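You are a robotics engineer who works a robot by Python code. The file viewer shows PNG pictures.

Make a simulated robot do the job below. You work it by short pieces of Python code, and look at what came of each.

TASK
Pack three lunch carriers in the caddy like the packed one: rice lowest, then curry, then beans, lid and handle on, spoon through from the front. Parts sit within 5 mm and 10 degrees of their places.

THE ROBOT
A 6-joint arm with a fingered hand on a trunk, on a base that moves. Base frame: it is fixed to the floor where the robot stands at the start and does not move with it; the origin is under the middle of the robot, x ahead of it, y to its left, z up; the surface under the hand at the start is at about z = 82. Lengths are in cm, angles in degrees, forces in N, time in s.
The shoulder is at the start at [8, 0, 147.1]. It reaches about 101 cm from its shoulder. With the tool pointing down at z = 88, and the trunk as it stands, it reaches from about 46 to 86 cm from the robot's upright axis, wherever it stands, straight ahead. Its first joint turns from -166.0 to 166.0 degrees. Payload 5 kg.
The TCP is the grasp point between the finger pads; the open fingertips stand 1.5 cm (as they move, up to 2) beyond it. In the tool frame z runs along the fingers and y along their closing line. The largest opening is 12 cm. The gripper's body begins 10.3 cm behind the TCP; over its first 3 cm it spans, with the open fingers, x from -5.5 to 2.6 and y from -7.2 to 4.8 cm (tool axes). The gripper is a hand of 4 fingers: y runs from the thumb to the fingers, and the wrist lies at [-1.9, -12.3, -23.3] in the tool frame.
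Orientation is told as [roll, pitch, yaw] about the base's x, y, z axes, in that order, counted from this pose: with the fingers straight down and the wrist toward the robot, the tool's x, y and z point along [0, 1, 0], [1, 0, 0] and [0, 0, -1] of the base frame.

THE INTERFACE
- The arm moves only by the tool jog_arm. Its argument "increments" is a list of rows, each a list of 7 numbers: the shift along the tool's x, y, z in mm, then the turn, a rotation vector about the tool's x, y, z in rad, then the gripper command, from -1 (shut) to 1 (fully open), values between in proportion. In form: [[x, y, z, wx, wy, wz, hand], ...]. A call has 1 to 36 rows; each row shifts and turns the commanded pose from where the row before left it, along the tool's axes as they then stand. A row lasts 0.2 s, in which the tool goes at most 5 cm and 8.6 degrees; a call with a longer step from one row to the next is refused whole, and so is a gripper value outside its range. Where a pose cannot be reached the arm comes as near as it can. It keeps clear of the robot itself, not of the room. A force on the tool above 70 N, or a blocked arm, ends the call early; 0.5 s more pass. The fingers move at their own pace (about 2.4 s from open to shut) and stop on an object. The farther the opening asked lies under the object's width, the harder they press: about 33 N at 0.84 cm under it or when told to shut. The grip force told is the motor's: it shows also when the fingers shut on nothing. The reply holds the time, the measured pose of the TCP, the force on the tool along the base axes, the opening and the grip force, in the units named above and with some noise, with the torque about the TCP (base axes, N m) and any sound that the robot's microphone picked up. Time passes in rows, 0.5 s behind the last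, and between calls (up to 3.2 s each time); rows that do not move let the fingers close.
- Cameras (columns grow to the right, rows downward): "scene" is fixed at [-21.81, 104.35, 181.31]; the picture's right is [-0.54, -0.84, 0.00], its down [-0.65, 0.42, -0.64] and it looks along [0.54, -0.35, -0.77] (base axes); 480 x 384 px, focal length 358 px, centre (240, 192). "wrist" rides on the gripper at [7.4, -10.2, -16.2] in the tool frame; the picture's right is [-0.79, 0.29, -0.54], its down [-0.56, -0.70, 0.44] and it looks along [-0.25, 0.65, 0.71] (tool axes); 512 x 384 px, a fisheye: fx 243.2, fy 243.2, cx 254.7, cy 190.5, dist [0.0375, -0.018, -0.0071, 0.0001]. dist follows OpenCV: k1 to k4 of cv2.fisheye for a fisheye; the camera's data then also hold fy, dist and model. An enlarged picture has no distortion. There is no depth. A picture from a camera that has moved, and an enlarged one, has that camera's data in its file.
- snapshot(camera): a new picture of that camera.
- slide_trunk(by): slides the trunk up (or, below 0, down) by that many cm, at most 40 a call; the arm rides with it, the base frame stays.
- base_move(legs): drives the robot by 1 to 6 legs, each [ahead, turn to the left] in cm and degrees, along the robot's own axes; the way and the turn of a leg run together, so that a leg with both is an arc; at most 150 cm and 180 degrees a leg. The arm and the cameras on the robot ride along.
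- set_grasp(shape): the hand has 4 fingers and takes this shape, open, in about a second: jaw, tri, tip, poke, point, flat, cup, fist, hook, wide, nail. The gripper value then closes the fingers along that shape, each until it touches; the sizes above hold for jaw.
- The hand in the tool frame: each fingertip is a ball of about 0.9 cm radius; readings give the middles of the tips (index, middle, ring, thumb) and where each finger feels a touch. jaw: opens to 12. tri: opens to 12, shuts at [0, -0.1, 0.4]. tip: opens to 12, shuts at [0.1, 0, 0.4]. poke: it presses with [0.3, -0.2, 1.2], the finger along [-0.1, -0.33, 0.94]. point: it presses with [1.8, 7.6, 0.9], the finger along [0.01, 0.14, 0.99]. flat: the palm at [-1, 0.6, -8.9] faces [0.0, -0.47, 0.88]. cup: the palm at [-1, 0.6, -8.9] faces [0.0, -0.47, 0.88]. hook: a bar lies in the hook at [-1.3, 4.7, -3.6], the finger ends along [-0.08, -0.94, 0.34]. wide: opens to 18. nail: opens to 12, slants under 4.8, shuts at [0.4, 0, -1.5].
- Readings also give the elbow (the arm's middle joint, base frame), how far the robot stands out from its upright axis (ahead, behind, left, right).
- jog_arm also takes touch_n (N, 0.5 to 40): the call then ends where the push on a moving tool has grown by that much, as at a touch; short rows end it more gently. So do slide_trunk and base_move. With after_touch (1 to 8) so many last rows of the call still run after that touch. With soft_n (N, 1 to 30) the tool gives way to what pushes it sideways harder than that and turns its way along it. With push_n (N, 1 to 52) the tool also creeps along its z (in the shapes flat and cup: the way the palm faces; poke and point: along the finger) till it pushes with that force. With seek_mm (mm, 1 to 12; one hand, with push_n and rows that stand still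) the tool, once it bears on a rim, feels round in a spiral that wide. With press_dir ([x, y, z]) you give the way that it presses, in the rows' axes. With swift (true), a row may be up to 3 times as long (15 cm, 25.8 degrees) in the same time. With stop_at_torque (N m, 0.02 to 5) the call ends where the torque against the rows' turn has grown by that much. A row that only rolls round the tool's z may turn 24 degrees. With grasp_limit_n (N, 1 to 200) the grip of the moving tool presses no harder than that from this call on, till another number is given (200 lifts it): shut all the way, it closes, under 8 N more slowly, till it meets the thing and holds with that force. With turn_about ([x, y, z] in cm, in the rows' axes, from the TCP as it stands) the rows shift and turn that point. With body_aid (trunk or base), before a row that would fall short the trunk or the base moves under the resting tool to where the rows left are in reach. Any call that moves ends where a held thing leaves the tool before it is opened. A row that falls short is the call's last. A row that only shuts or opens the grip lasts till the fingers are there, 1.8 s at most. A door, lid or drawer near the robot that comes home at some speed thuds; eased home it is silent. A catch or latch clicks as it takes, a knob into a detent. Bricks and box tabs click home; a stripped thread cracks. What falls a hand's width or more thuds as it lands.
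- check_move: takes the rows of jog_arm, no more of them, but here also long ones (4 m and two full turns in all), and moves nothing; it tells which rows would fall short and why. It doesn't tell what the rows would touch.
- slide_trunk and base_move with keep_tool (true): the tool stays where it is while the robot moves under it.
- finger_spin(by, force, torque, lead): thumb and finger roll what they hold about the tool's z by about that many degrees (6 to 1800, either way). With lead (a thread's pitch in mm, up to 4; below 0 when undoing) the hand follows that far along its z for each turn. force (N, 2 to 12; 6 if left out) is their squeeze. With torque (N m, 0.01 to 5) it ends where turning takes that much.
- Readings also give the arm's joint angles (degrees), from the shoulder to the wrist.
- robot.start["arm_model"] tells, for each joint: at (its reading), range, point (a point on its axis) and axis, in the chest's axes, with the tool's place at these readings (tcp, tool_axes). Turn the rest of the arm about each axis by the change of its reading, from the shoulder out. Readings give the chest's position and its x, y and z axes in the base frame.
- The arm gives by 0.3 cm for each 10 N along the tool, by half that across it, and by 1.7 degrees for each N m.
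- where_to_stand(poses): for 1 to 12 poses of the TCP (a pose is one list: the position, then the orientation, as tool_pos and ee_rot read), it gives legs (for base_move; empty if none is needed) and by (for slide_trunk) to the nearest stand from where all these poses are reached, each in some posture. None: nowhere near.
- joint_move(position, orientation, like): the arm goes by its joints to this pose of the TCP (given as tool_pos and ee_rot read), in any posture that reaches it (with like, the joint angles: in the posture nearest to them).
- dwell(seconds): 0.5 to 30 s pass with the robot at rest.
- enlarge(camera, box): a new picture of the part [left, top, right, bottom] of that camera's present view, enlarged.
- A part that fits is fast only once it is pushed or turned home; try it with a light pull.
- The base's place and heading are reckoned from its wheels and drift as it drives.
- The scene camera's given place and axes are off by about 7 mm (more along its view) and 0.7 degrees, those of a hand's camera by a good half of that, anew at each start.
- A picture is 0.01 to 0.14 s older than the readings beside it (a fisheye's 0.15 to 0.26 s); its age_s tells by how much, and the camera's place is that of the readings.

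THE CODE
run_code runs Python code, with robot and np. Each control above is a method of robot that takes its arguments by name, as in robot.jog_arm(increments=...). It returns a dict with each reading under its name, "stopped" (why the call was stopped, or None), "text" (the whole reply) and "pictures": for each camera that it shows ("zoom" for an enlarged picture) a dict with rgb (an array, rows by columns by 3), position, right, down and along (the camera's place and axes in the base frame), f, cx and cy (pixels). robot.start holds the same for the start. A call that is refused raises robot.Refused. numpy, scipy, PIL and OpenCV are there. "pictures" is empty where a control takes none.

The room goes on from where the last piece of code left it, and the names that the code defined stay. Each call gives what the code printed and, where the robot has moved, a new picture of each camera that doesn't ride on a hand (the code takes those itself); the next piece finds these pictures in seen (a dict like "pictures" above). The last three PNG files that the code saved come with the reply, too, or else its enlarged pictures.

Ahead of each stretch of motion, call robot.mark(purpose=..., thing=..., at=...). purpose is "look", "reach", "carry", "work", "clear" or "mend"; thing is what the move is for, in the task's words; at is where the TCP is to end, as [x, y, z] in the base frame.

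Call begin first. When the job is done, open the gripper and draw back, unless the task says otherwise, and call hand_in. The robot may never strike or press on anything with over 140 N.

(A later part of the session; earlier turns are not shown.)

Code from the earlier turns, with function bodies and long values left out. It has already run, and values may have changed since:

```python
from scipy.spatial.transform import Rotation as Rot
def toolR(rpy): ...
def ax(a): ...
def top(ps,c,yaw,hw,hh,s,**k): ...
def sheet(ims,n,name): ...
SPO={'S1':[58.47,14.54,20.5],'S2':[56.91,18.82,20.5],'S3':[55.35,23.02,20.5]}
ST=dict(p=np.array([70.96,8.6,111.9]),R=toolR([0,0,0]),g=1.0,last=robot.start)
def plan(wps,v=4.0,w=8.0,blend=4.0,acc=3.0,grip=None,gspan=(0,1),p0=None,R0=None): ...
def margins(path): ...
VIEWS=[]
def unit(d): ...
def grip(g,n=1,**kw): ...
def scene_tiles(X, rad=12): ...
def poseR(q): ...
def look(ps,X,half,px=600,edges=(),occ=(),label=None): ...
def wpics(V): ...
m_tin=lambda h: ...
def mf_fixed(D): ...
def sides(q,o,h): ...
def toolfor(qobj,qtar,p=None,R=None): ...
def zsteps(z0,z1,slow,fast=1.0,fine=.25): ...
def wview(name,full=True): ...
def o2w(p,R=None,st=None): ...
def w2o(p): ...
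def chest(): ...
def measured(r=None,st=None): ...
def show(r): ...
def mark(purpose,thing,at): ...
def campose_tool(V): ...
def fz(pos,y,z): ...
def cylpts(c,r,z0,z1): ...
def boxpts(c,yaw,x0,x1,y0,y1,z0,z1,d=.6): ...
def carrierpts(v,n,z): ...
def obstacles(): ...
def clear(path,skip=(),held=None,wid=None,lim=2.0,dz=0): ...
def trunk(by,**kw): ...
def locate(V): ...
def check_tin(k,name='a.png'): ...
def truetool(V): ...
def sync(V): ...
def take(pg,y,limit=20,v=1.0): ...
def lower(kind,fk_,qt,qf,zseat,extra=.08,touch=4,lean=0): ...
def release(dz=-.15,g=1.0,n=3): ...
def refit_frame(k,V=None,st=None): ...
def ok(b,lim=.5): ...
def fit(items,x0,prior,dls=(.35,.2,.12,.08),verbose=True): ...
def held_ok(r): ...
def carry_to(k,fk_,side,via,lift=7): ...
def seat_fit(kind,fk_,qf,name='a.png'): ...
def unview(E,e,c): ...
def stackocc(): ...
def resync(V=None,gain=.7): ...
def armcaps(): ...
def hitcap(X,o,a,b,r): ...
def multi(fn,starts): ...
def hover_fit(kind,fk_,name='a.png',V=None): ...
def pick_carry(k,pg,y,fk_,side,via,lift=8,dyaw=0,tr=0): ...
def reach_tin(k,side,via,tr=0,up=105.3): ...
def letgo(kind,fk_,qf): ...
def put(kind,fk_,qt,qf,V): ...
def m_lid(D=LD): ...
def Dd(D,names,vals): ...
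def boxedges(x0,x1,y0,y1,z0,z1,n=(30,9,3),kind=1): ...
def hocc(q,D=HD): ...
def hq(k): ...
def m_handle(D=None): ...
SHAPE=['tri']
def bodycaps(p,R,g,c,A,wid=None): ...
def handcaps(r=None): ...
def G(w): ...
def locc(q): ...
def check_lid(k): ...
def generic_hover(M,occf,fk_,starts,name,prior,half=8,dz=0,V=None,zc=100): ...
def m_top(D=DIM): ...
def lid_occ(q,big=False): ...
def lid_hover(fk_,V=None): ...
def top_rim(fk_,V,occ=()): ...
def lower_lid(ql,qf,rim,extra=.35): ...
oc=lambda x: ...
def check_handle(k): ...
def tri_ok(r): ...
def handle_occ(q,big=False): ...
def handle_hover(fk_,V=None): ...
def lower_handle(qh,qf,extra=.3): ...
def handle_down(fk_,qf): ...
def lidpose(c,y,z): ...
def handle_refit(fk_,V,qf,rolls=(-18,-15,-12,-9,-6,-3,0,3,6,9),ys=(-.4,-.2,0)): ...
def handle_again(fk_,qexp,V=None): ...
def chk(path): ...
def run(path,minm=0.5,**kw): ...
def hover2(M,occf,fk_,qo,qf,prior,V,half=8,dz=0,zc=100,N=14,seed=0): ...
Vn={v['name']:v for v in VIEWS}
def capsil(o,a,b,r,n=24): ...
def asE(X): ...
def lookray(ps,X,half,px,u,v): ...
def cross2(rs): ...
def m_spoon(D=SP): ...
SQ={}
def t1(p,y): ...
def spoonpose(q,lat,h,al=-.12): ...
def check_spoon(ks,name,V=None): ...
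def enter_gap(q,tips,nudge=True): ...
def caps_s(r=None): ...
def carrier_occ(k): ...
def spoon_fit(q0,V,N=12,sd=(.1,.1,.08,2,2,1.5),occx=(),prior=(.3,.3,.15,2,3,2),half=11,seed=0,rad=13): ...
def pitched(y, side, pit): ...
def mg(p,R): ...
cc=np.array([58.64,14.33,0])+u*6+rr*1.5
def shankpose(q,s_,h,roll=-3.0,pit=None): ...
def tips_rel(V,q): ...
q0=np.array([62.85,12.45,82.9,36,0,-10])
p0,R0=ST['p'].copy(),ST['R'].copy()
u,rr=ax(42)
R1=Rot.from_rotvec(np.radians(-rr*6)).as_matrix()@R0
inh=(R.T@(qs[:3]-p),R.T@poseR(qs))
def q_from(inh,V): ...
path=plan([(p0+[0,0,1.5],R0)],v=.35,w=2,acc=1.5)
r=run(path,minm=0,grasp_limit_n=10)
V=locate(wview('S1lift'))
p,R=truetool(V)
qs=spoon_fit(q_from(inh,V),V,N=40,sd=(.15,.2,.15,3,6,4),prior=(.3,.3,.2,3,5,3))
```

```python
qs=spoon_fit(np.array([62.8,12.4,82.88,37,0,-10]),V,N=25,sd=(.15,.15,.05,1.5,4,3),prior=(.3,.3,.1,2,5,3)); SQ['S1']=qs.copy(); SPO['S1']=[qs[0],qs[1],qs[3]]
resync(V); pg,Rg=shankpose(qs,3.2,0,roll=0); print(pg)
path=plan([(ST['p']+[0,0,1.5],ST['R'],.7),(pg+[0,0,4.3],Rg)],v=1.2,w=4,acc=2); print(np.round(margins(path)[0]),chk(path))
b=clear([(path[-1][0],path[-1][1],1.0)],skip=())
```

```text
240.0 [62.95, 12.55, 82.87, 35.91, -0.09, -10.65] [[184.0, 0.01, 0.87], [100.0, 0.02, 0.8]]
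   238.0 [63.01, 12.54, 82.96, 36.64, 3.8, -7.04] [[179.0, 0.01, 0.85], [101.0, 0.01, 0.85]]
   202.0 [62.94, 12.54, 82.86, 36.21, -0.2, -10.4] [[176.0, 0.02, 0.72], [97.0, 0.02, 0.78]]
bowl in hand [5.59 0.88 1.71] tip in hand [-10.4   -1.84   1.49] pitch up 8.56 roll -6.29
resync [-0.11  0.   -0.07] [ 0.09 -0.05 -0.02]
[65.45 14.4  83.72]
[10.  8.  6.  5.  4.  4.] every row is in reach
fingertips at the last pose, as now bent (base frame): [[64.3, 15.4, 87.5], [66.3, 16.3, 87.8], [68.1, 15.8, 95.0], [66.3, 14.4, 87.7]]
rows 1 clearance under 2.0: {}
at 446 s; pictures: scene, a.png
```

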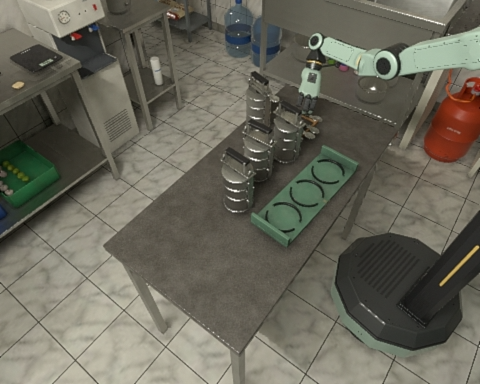

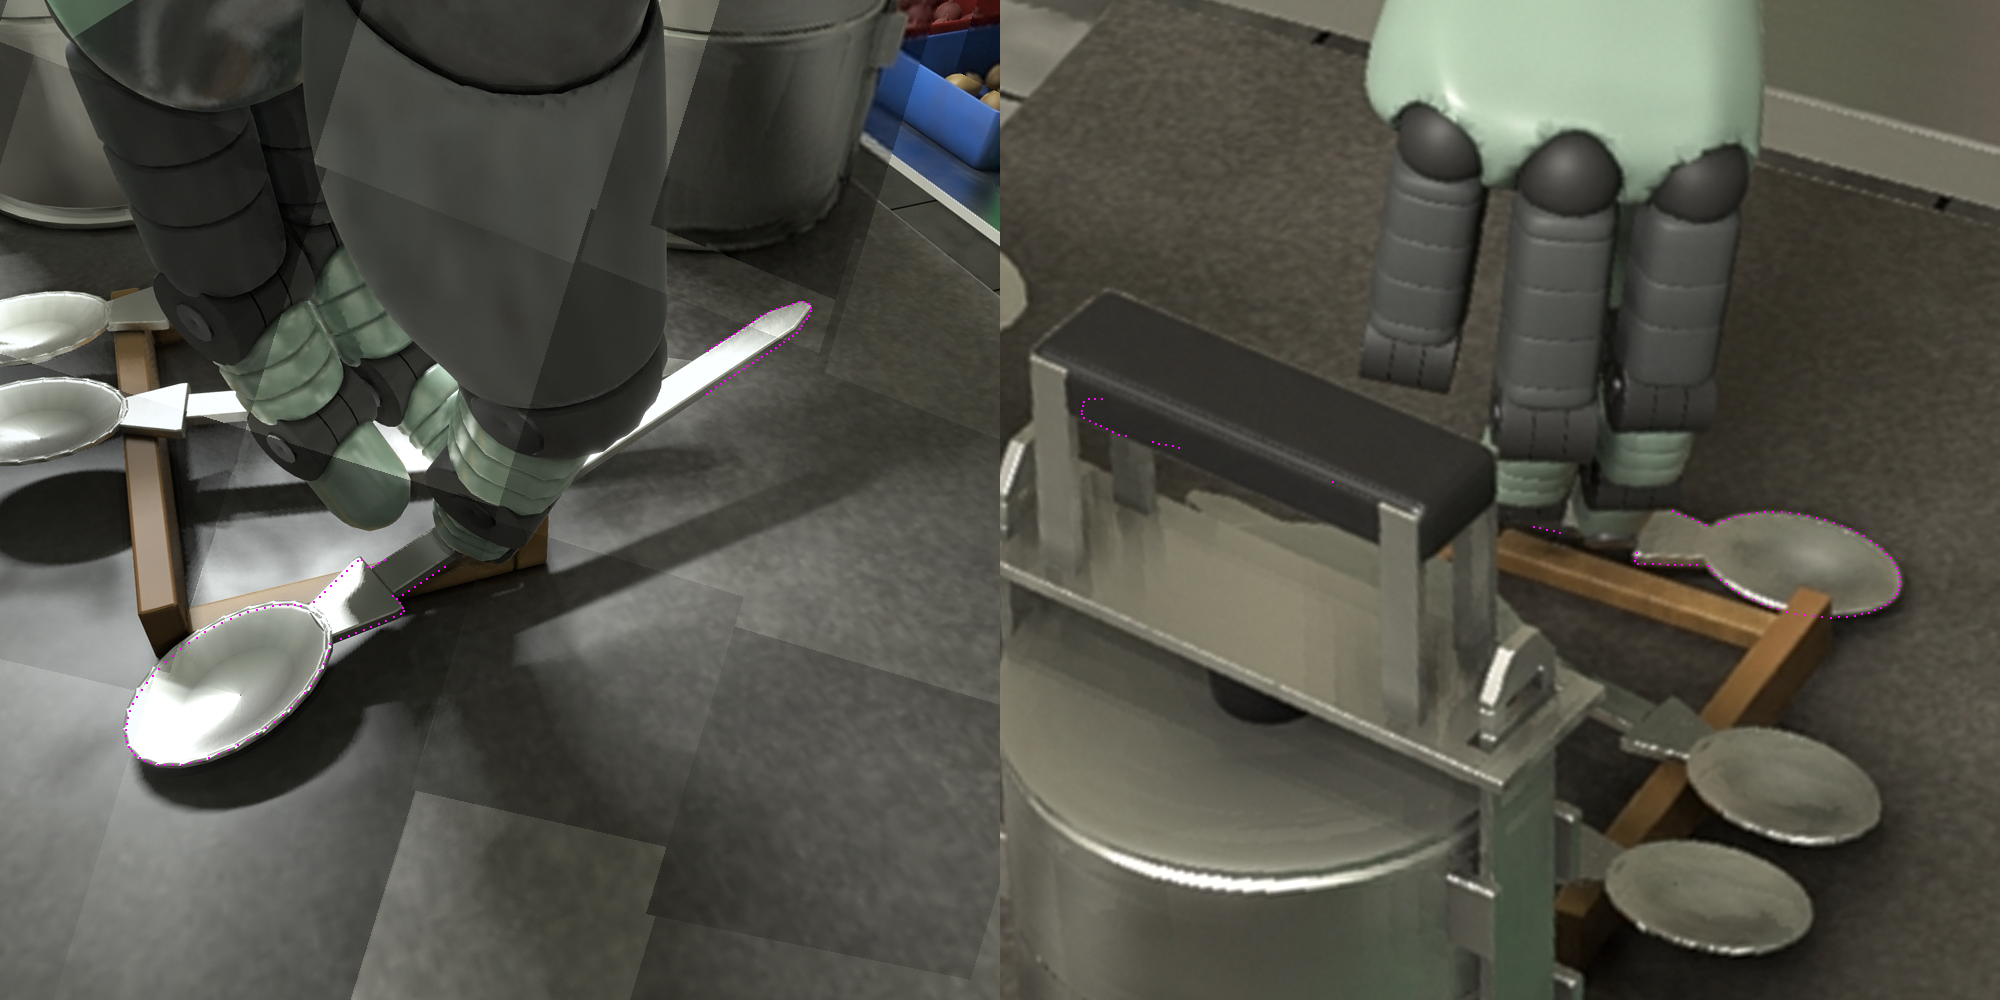

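```python
mark('mend','spoon',pg+[0,0,4.3]); ST['g']=G(.5)
path=plan([(ST['p']+[0,0,1.5],ST['R'],.7),(pg+[0,0,4.3],Rg)],v=1.2,w=4,acc=2,grip=G(4),gspan=(.2,1)); r=run(path,minm=0)
r=robot.set_grasp(shape='nail'); SHAPE[0]='nail'; ST['g']=1.0; show(r); print(r['fingertips'])
r=grip(G(2.8),4,grasp_limit_n=5); print(r['text'])
V=locate(wview('nail')); p,R=truetool(V); st=scene_tiles(p,10)
sheet([look(wpics(V),p+R@[0,0,-1.5],6,1000),look(st,p+R@[0,0,-1.5],6,1000)],2,'a.png')
```

```text
t 447.7 pos [65.54 14.24 88.07] rot [-8.9, -0.1, 126.4] err [ 0.09 -0.15  0.05] [ 0.28 -0.22 -0.03] F [0.8, 0.6, -0.9] M [-0.01, -0.01, -0.02] w 3.04 gf 0.1 z_ch 140.25  
t 448.6 pos [65.56 14.26 88.07] rot [-8.9, -0.2, 126.4] err [ 0.11 -0.13  0.05] [ 0.36 -0.16 -0.03] F [0.4, 0.0, 0.5] M [0.03, 0.0, 0.02] w 11.95 gf 0.0 z_ch 140.25  
[[0.14, 6.81, 0.27], [-1.16, -0.46, -4.99], [-3.33, -0.81, -6.49], [0.03, -6.93, 0.23]]
t 451.6 pos [65.55 14.26 88.07] rot [-8.8, 0.0, 126.4] err [ 0.1  -0.13  0.05] [ 0.14 -0.19 -0.03] F [0.1, 0.3, -0.6] M [-0.02, 0.01, -0.04] w 2.82 gf 0.0 z_ch 140.25  
    {'mean force': [0.14, 0.0, 0.05]}
time: 451.6
tool_pos: [65.79, 14.93, 88.07]
ee_rot: [-8.8, 0.0, 126.4]
ft_force: [0.1, 0.3, -0.6]
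mean force: [0.14, 0.0, 0.05]
moment: [-0.02, 0.01, -0.04]
gripper_width: 2.82
gripper_force: 0.0
shape: nail
fingertips: [[0.43, 2.32, -1.51], [-1.25, -0.4, -5.59], [-3.33, -0.81, -6.49], [0.22, -2.43, -1.68]]
joint angles: [9.1, 36.7, 0.0, 62.0, 37.2, -111.3, -117.8]
elbow: [37.46, 3.09, 109.88]
joints allow a turn about the tool's z of: [220.0, -10.0]
trunk travel left (down, up): [-68.3, 15.7]
robot x, y, heading: [2.22, 1.22, 10.8]
stands out: [73.4, 29.6, 33.8, 33.8]
chest position: [2.07, 0.98, 140.25]
chest axes: [[0.9831, 0.1831, -0.0001], [-0.1831, 0.9831, 0.0], [0.0001, 0.0, 1.0]]
view nail 107 1 [ 0.03 -0.03  0.08] [ 0.07 -0.01 -0.1 ]
at 452 s; pictures: scene, a.png
```

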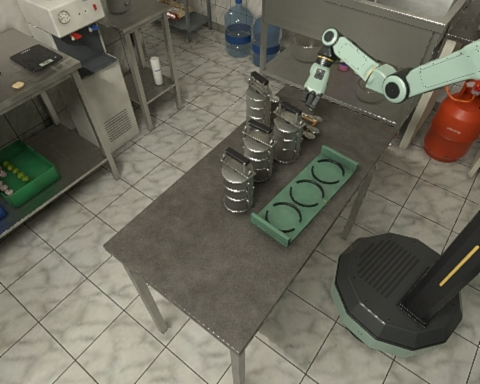

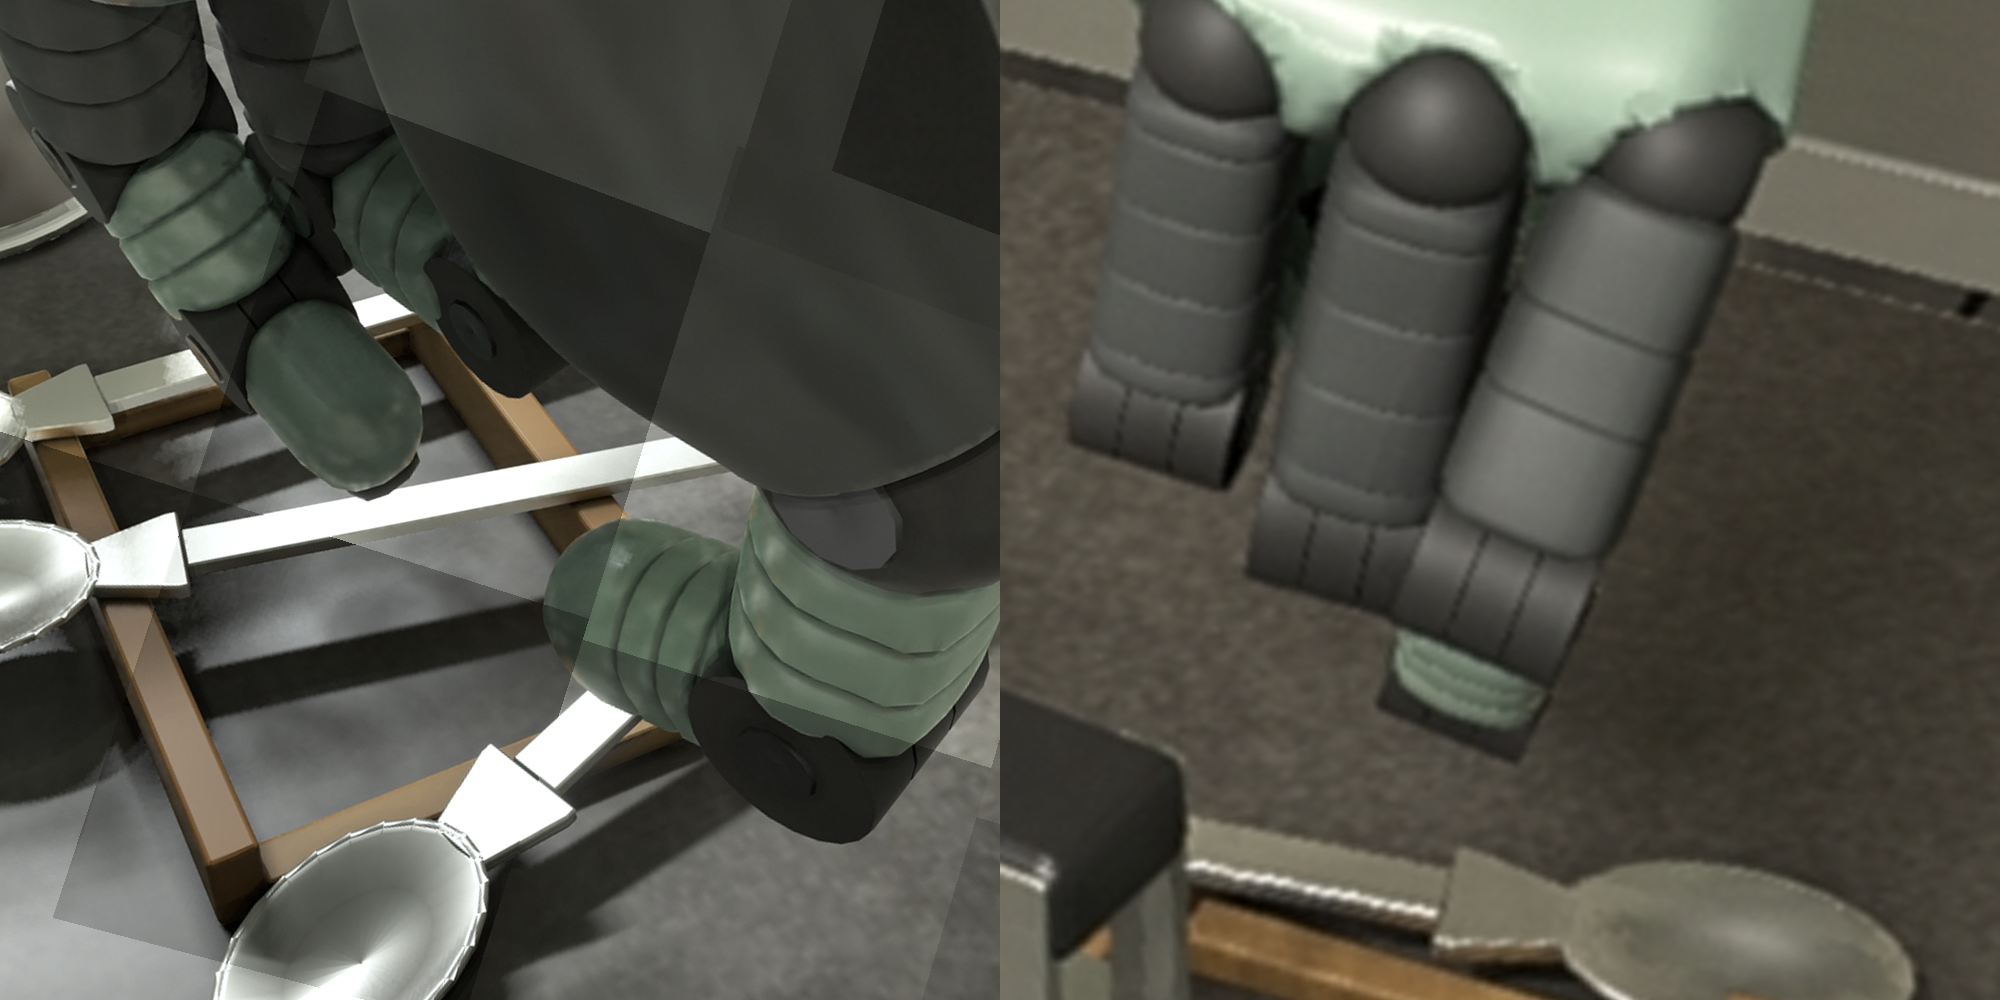

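```python
F=np.array(ST['last']['fingertips']); wp=wpics(V); o=wp[0]['position']
ims=[]
for i in (0,3):
    a=p+R@F[i]; ims.append(look(wp,a,2,800,[asE(capsil(o,a,a+R@[0,.01,0],.9))]))
Vt=Vn['HF1open'] if 'HF1open' in Vn else [v for v in VIEWS if v['name']=='HF1open'][0]
pt,Rt=truetool(Vt); Ft=np.array(Vt['read']['fingertips']); ot=wpics(Vt)[0]['position']
for i in (1,3):
    a=pt+Rt@Ft[i]; ims.append(look(wpics(Vt),a,2,800,[asE(capsil(ot,a,a+Rt@[0,.01,0],.9))]))
sheet(ims,2,'a.png')
def hit_x(ps,X,half,px,u,v,xh,p,R):
    o,d=lookray(ps,X,half,px,u,v); ot=R.T@(o-p); dt=R.T@d; return ot+dt*(xh-ot[0])/dt[0]
cc0=p+R@[0,0,-1.5]
for xh in (1.5,1.7,1.9): print('index DIP hub',hit_x(wp,cc0,6,1000,203,355,xh,p,R))
for xh in (1.1,1.3): print('thumb IP hub',hit_x(wp,cc0,6,1000,778,762,xh,p,R))
for xh in (-.25,-.1): print('middle DIP hub',hit_x(wp,cc0,6,1000,470,325,xh,p,R))
```

```text
index DIP hub [ 1.5   3.42 -2.92]
index DIP hub [ 1.7   2.96 -3.36]
index DIP hub [ 1.9   2.51 -3.81]
thumb IP hub [ 1.1  -5.14 -2.62]
thumb IP hub [ 1.3  -5.29 -3.04]
middle DIP hub [-0.25  0.34 -4.  ]
middle DIP hub [-0.1   0.13 -4.23]
at 452 s; pictures: a.png
```

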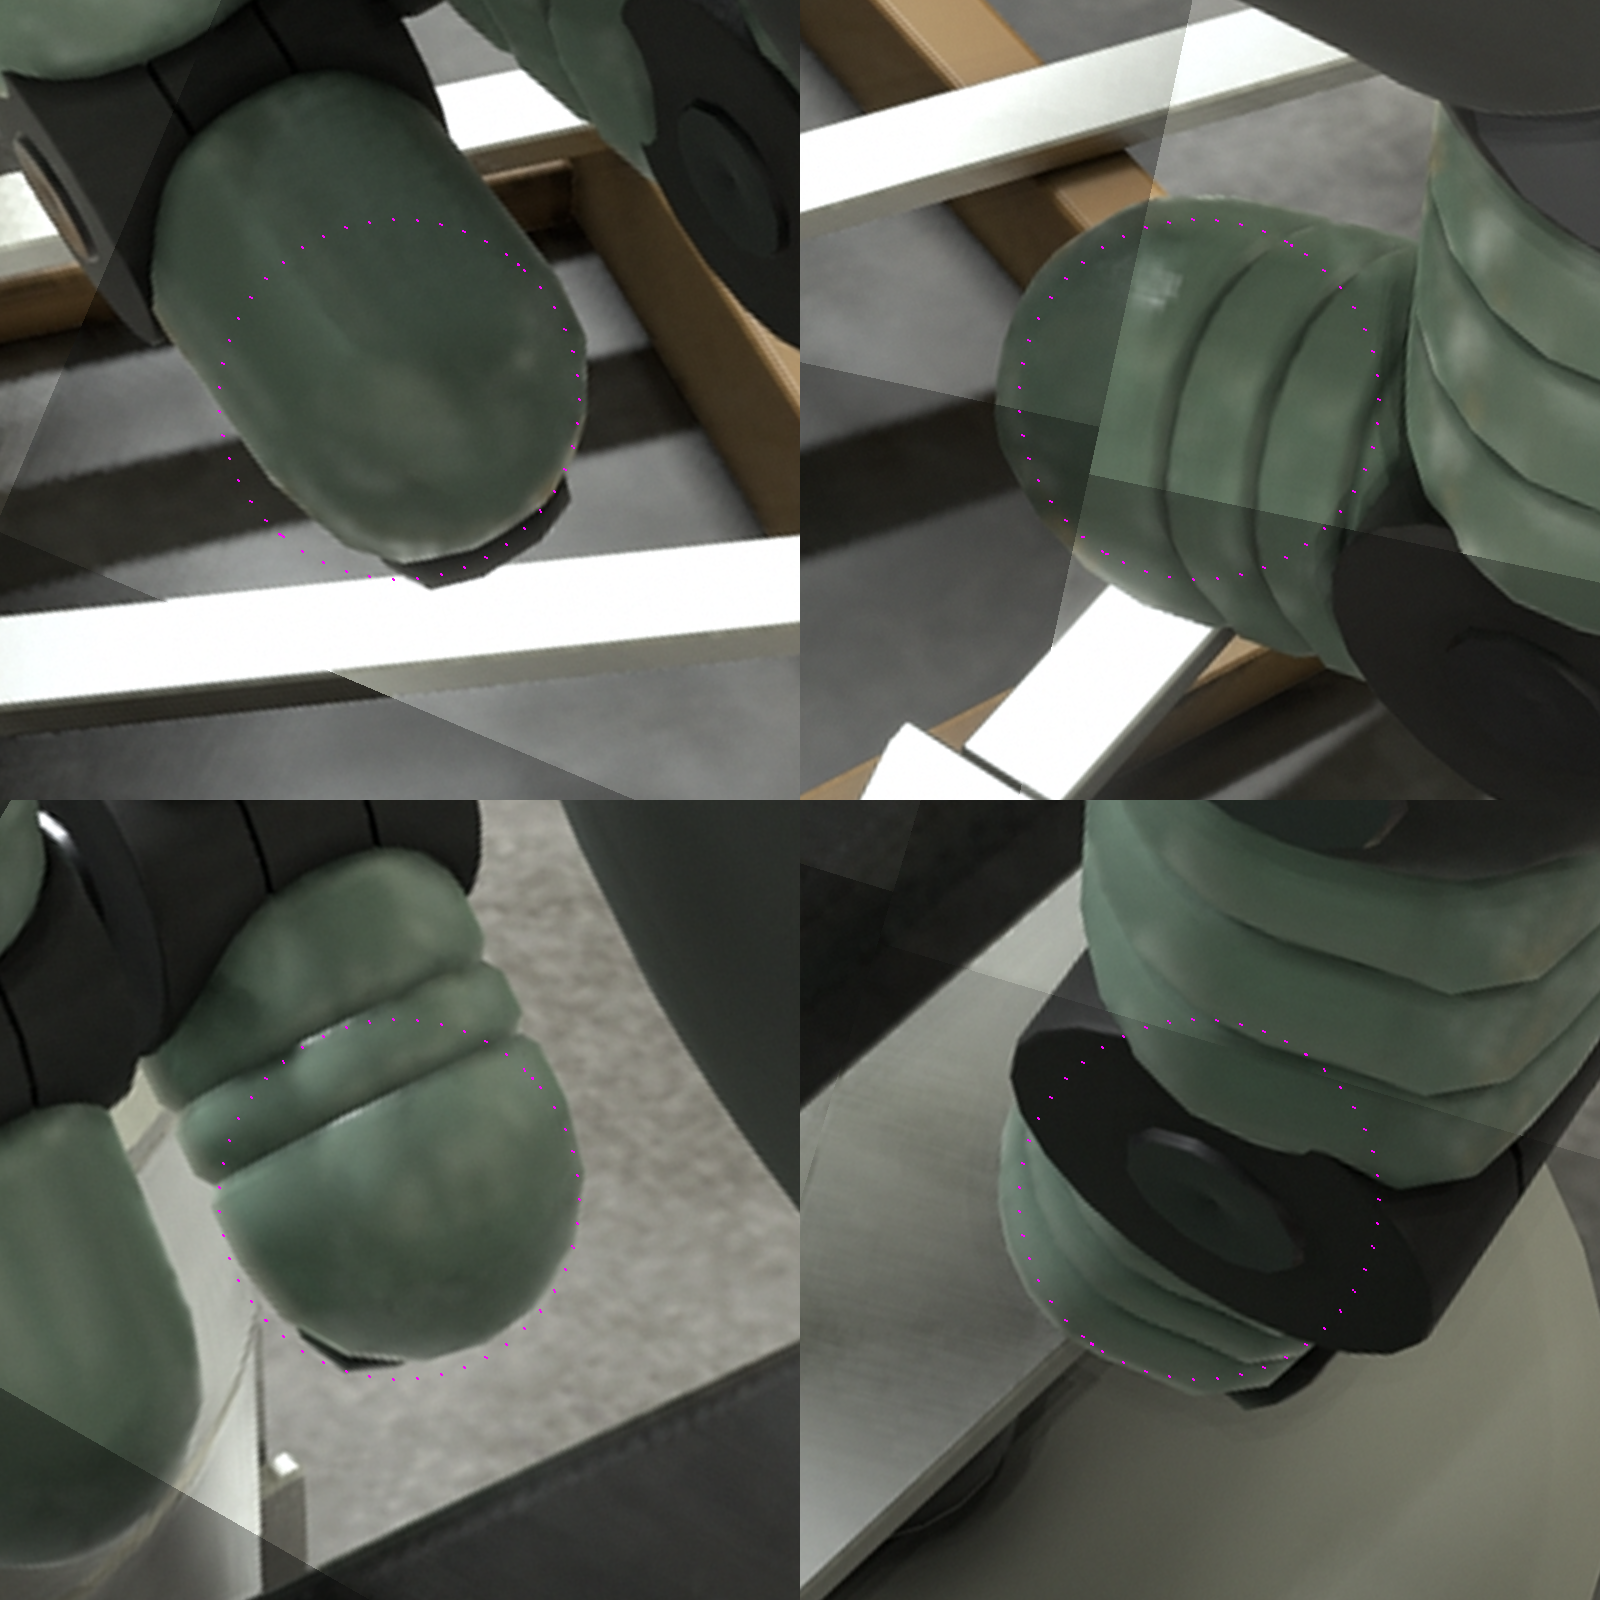

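```python
for xh in (1.45,1.55,1.65):
    h=hit_x(st,pt+[0,0,1],6,900,397,750,xh,pt,Rt); d=h-[1.13,3.25,.5]; a=np.radians(27); print('tri index nail corner',h,'along link',-d[1]*np.sin(a)+d[2]*np.cos(a),'dorsal',d[1]*np.cos(a)+d[2]*np.sin(a))
for xh in (-.6,-.7,-.8):
    h=hit_x(wpics(Vt),pt+Rt@Ft[1],2,800,350,570,xh,pt,Rt); print('tri middle',h-Ft[1])
for xh in (.35,.45,.55):
    h=hit_x(wpics(Vt),pt+Rt@Ft[3],2,800,450,608,xh,pt,Rt); print('tri thumb',h-Ft[3])
for (uu,vv),xs in (((432,588),(.6,.7,.8)),((570,500),(-.2,-.1,0))):
    for xh in xs: print('nail index',uu,hit_x(wp,p+R@F[0],2,800,uu,vv,xh,p,R)-F[0])
# slant from capsule outlines
ims=[]
for ps in (wp,st):
    o=ps[0]['position']; E=[]
    for ang in (40,52,64):
        a=p+R@F[0]; dv=np.array([.14*np.cos(np.radians(ang)),np.sin(np.radians(ang)),-np.cos(np.radians(ang))]); b=a+R@dv*1.94
        t=np.linspace(0,2*np.pi,40)[:,None]; ex=unit([1,0,.14]); e1=np.array([0,1,0.]); e2=np.cross(ex,e1)
        E.append(asE(np.vstack([b+(s*.95*ex+.92*(np.cos(t)*e1+np.sin(t)*e2))@R.T for s in(1,-1)])))
    ims.append(look(ps,p+R@[.5,3,-2],3,900,E))
sheet(ims,2,'a.png')
```

```text
tri index nail corner [1.45 3.21 1.36] along link 0.785909872930282 dorsal 0.3544933945890937
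tri index nail corner [1.55 3.35 1.22] along link 0.5988383984853202 dorsal 0.4172447634349119
tri index nail corner [1.65 3.49 1.08] along link 0.4117669240403518 dorsal 0.4799961322807428
tri middle [ 0.52 -0.33  0.65]
tri middle [ 0.42 -0.17  0.86]
tri middle [ 0.32 -0.    1.07]
tri thumb [ 0.33 -0.62  0.98]
tri thumb [ 0.43 -0.7   0.74]
tri thumb [ 0.53 -0.79  0.49]
nail index 432 [ 0.17 -0.29  1.06]
nail index 432 [ 0.27 -0.46  0.83]
nail index 432 [ 0.37 -0.64  0.6 ]
nail index 570 [-0.63 -0.45  0.86]
nail index 570 [-0.53 -0.61  0.66]
nail index 570 [-0.43 -0.76  0.45]
at 452 s; pictures: a.png
```

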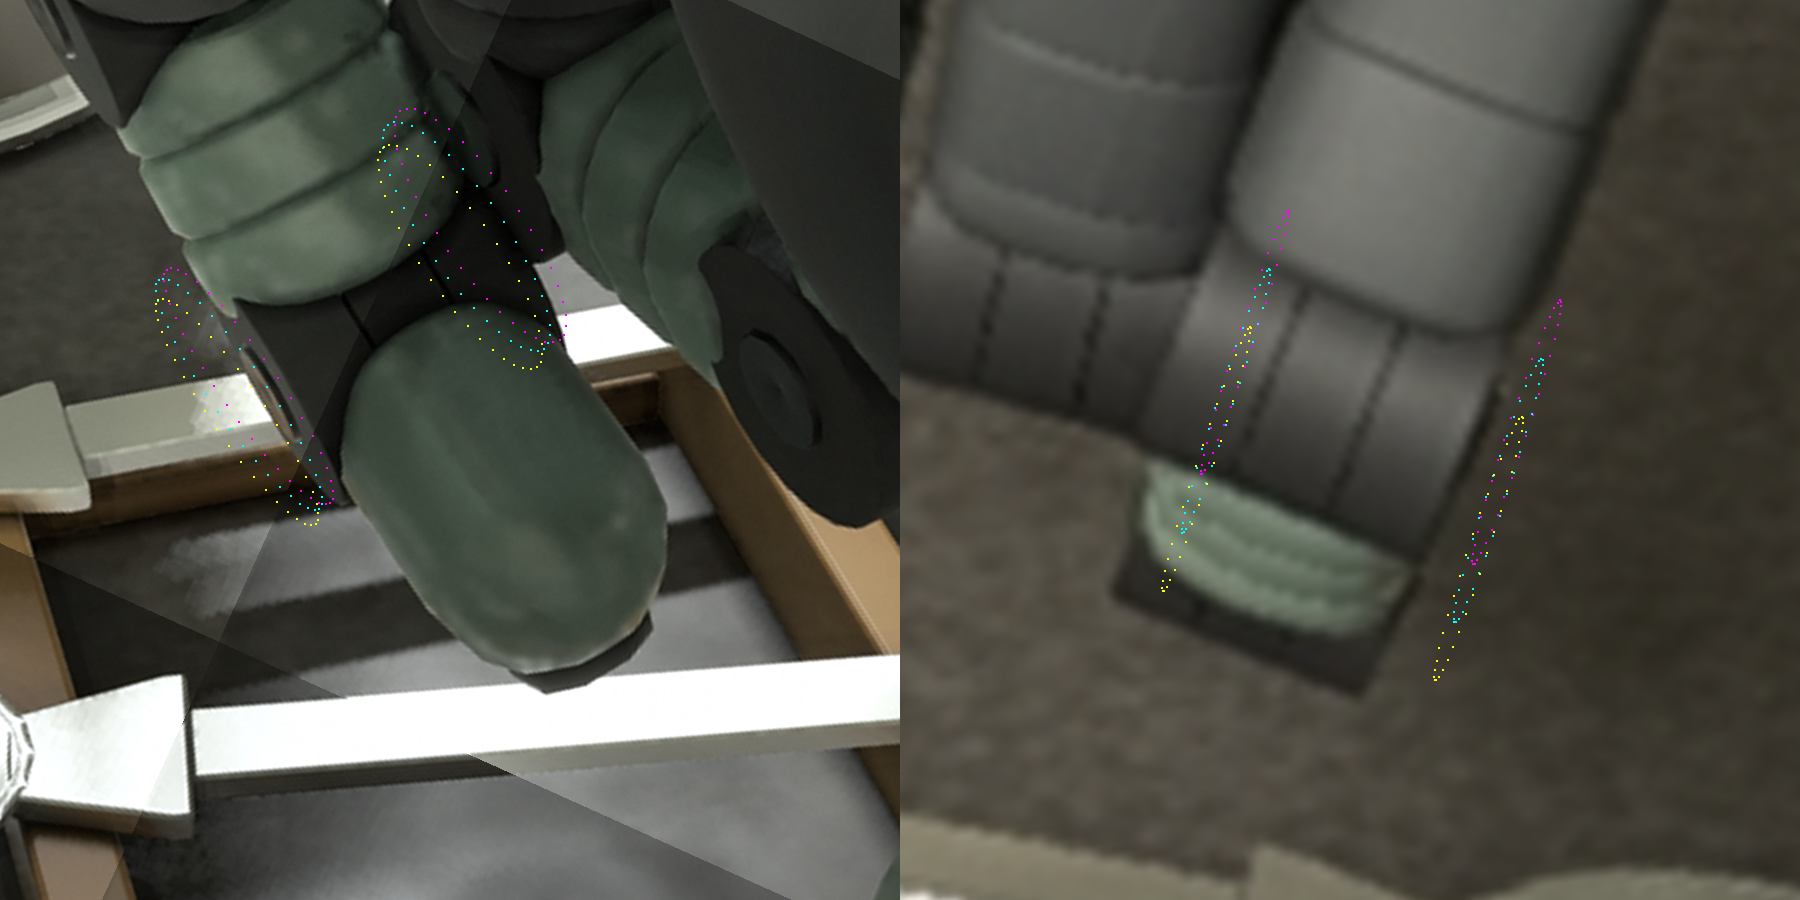

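```python
NT=np.array([.33,-.03,-1.6])
def nailpose(q,s_,h,pit=None,lat=0):
    # h: height of the tips' middles over the spoon's top plane
    Rs=poseR(q); u,rr=ax(np.degrees(np.arctan2(Rs[1,0],Rs[0,0]))); pit=np.degrees(np.arcsin(Rs[2,0])) if pit is None else pit
    R=Rot.from_rotvec(np.radians(rr*pit)).as_matrix()@toolR([0,0,np.degrees(np.arctan2(Rs[1,0],Rs[0,0]))+90])
    return q[:3]+Rs@[s_,0,0]-rr*lat-R@(NT+[0,0,h]),R
def caps_n(r=None):
    r=r or ST['last']; p,R=measured(r,r.get('stand',0)); F=np.array(r['fingertips']); t,i=F[3],F[0]
    L=[(i,i+[0,1.8,-.7],1.0),(i+[0,1.8,-.7],[1.0,5.0,-4.6],1.25),([1.0,5,-4.6],[1.4,3.6,-8.6],1.3),([-1.2,.3,-4],[-1.3,3.6,-4.4],1.2),([-1.3,3.6,-4.4],[-1.3,3.8,-9],1.3),([-3.5,0,-5.2],[-3.6,3.4,-4.6],1.1),([-3.6,3.4,-4.6],[-3.9,3.4,-9],1.2),
       (t,t+[0,-2.7,-.9],1.15),(t+[0,-2.7,-.9],[0,-4.8,-6],1.3),([0,-4.8,-6],[0,-3,-10.],1.8),([.5,2,-10.],[-1,-6,-15.],2.1),([-3.3,2,-10.],[-3,-6,-15.],2.1)]
    return [(R@np.array(a,float)+p,R@np.array(b,float)+p,rr) for a,b,rr in L]
_caps_s=caps_s
def caps_s(r=None): return caps_n(r) if SHAPE[0]=='nail' else _caps_s(r)
def tips_rel(V,q):
    p,R=truetool(V); F=np.array(ST['last']['fingertips'])@R.T+p; Rs=poseR(q); x=Rs[:,0]; y=unit(np.cross([0,0,1],x)); z=np.cross(x,y)
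    T=(F[[0,3] if SHAPE[0]=='nail' else [0,1,3]]-q[:3])@np.array([x,y,z]).T; print('tips (along,left,up)',np.round(T,2).tolist(),'true-cmd',p-ST['p']); return T
qs=spoon_fit(SQ['S1'],V,N=10,sd=(.05,.05,.05,.5,3,2)); SQ['S1']=qs.copy(); T=tips_rel(V,qs); dtrue=truetool(V)[0]-ST['p']
pg,Rg=nailpose(qs,4.9,.62); pg=pg-dtrue; print(pg)
path=plan([(pg+[0,0,1.5],Rg,1),(pg,Rg)],v=.7,w=4,acc=2,grip=G(2.0),gspan=(0,.4)); print(np.round(margins(path)[0]),chk(path))
```

```text
212.0 [62.94, 12.57, 82.88, 35.77, 0.01, -10.34] [[99.0, 0.01, 0.86], [145.0, 0.01, 0.88]]
   207.0 [62.94, 12.57, 82.88, 35.76, -0.02, -10.36] [[99.0, 0.01, 0.84], [145.0, 0.01, 0.86]]
   206.0 [62.94, 12.57, 82.88, 35.77, -0.19, -10.52] [[98.0, 0.01, 0.82], [145.0, 0.01, 0.87]]
bowl in hand [ 3.88 -0.03  4.57] tip in hand [-12.34   0.07   4.68] pitch up 8.38 roll -6.01
tips (along,left,up) [[3.43, 2.34, 6.1], [3.61, -2.41, 6.28]] true-cmd [ 0.02  0.04 -0.03]
[67.2 15.7 82.7]
[ 4.  5.  6.  7.  9. 10. 11. 13. 14. 15. 15.] every row is in reach
fingertips at the last pose, as now bent (base frame): [[65.7, 17.8, 84.2], [68.1, 16.3, 88.5], [69.9, 17.1, 89.7], [68.6, 14.1, 84.4]]
at 452 s; pictures: scene, a.png
```

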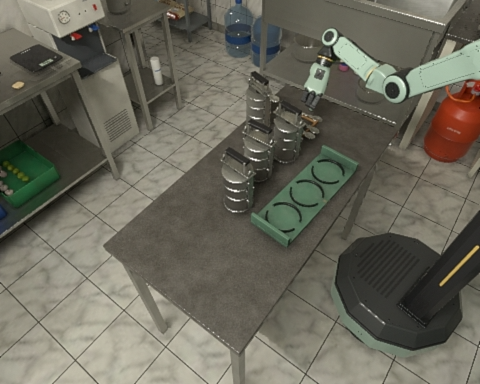

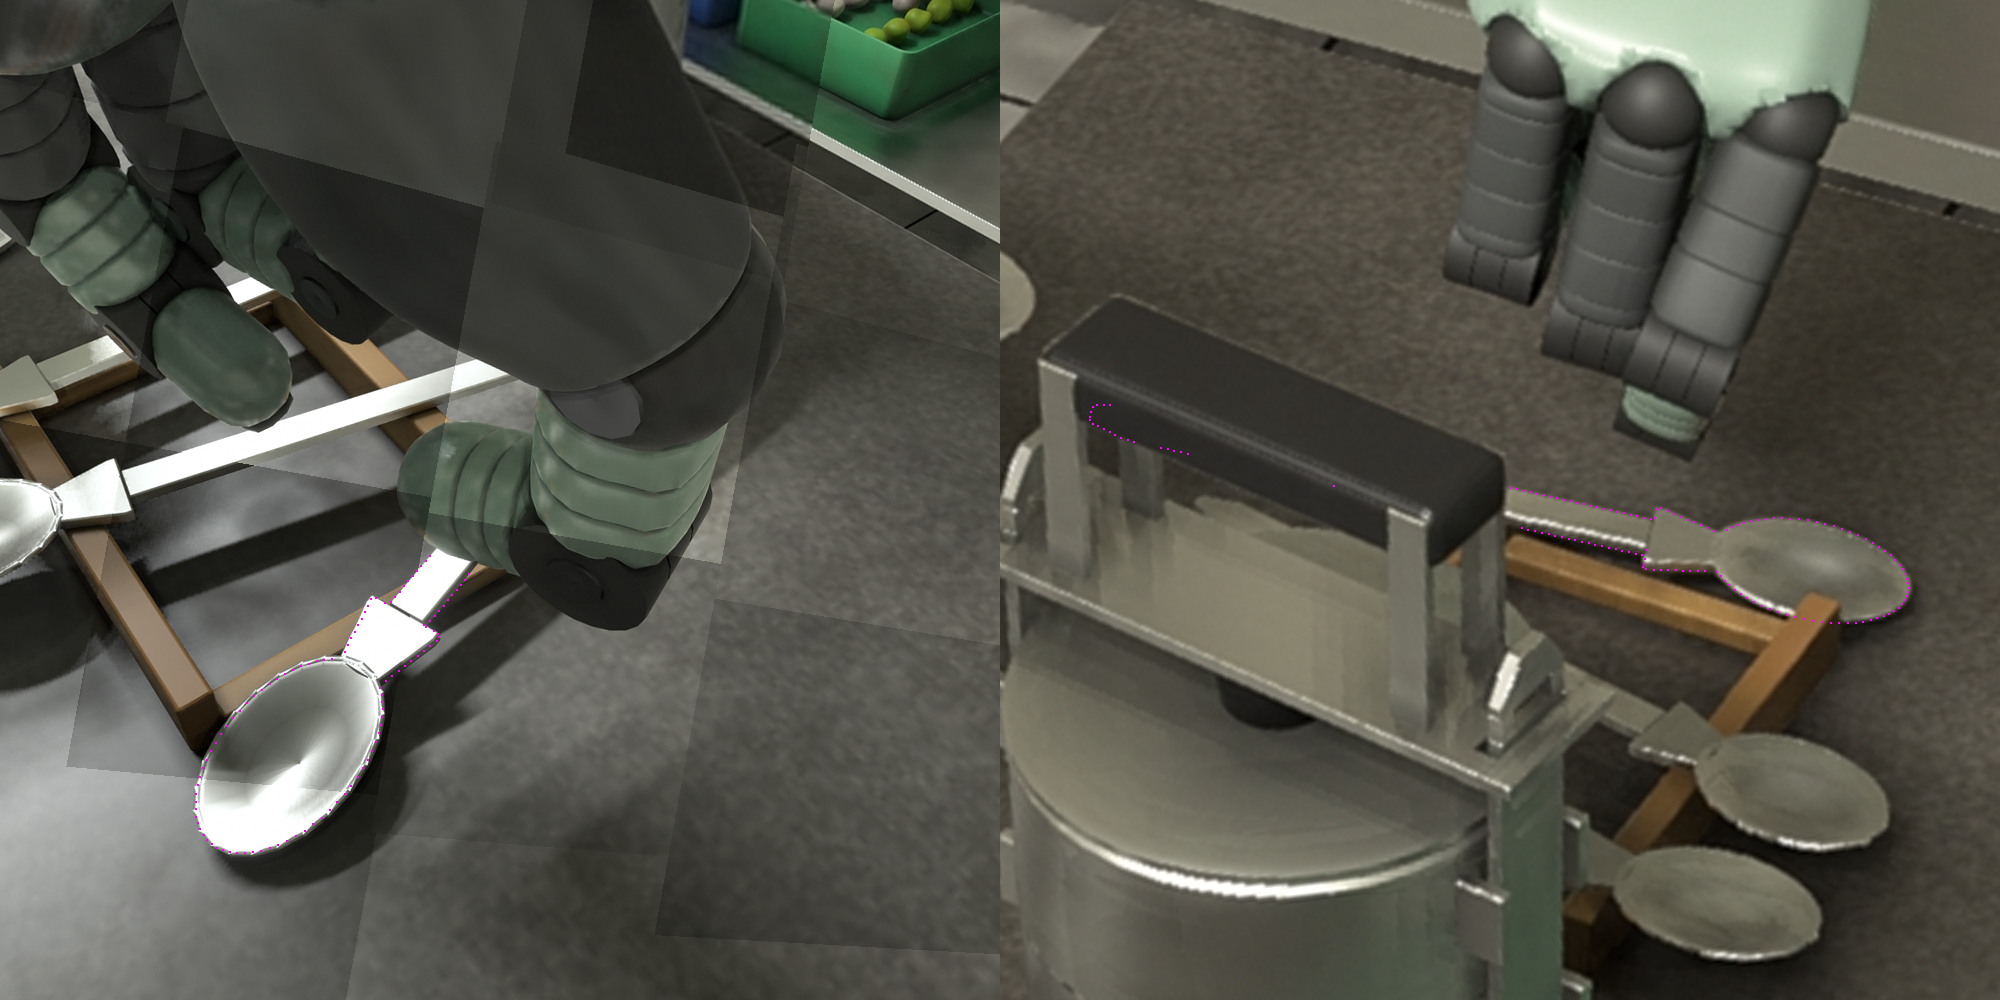

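```python
mark('mend','spoon',pg); r=run(path,minm=0,touch_n=3); print(r['fingertips'])
V=locate(wview('S1n1')); qs=spoon_fit(SQ['S1'],V,N=6,sd=(.05,.05,.05,.5,2,2)); T=tips_rel(V,qs)
p,R=truetool(V); sheet([look(wpics(V),p+R@NT,3.5,900),look(scene_tiles(p,8),p+R@NT,3.5,900)],2,'b.png')
```

```text
t 454.5 pos [67.42 15.65 82.83] rot [-8.6, -0.1, 127.0] err [ 0.22 -0.05  0.13] [ 0.21 -0.12  0.26] F [-0.4, -0.3, -0.6] M [0.0, 0.01, -0.02] w 2.09 gf 0.0 z_ch 140.25  
[[0.38, 1.85, -1.51], [-1.16, -0.52, -5.62], [-3.33, -0.81, -6.49], [0.32, -2.02, -1.61]]
view S1n1 72 1 [0.05 0.05 0.08] [ 0.07  0.07 -0.  ]
   191.0 [62.93, 12.56, 82.89, 35.76, 0.25, -10.15] [[133.0, 0.01, 0.81], [92.0, 0.02, 0.9]]
   189.0 [62.96, 12.57, 82.88, 35.84, -0.07, -10.59] [[129.0, 0.01, 0.87], [94.0, 0.02, 0.82]]
   186.0 [62.96, 12.57, 82.89, 35.82, 0.42, -10.13] [[131.0, 0.01, 0.85], [94.0, 0.02, 0.79]]
bowl in hand [ 5.42 -0.06 -0.94] tip in hand [-10.8   -0.09  -0.86] pitch up 8.37 roll -5.71
tips (along,left,up) [[5.03, 1.92, 0.6], [5.1, -1.95, 0.69]] true-cmd [0.13 0.17 0.07]
at 455 s; pictures: scene, a.png, b.png
```

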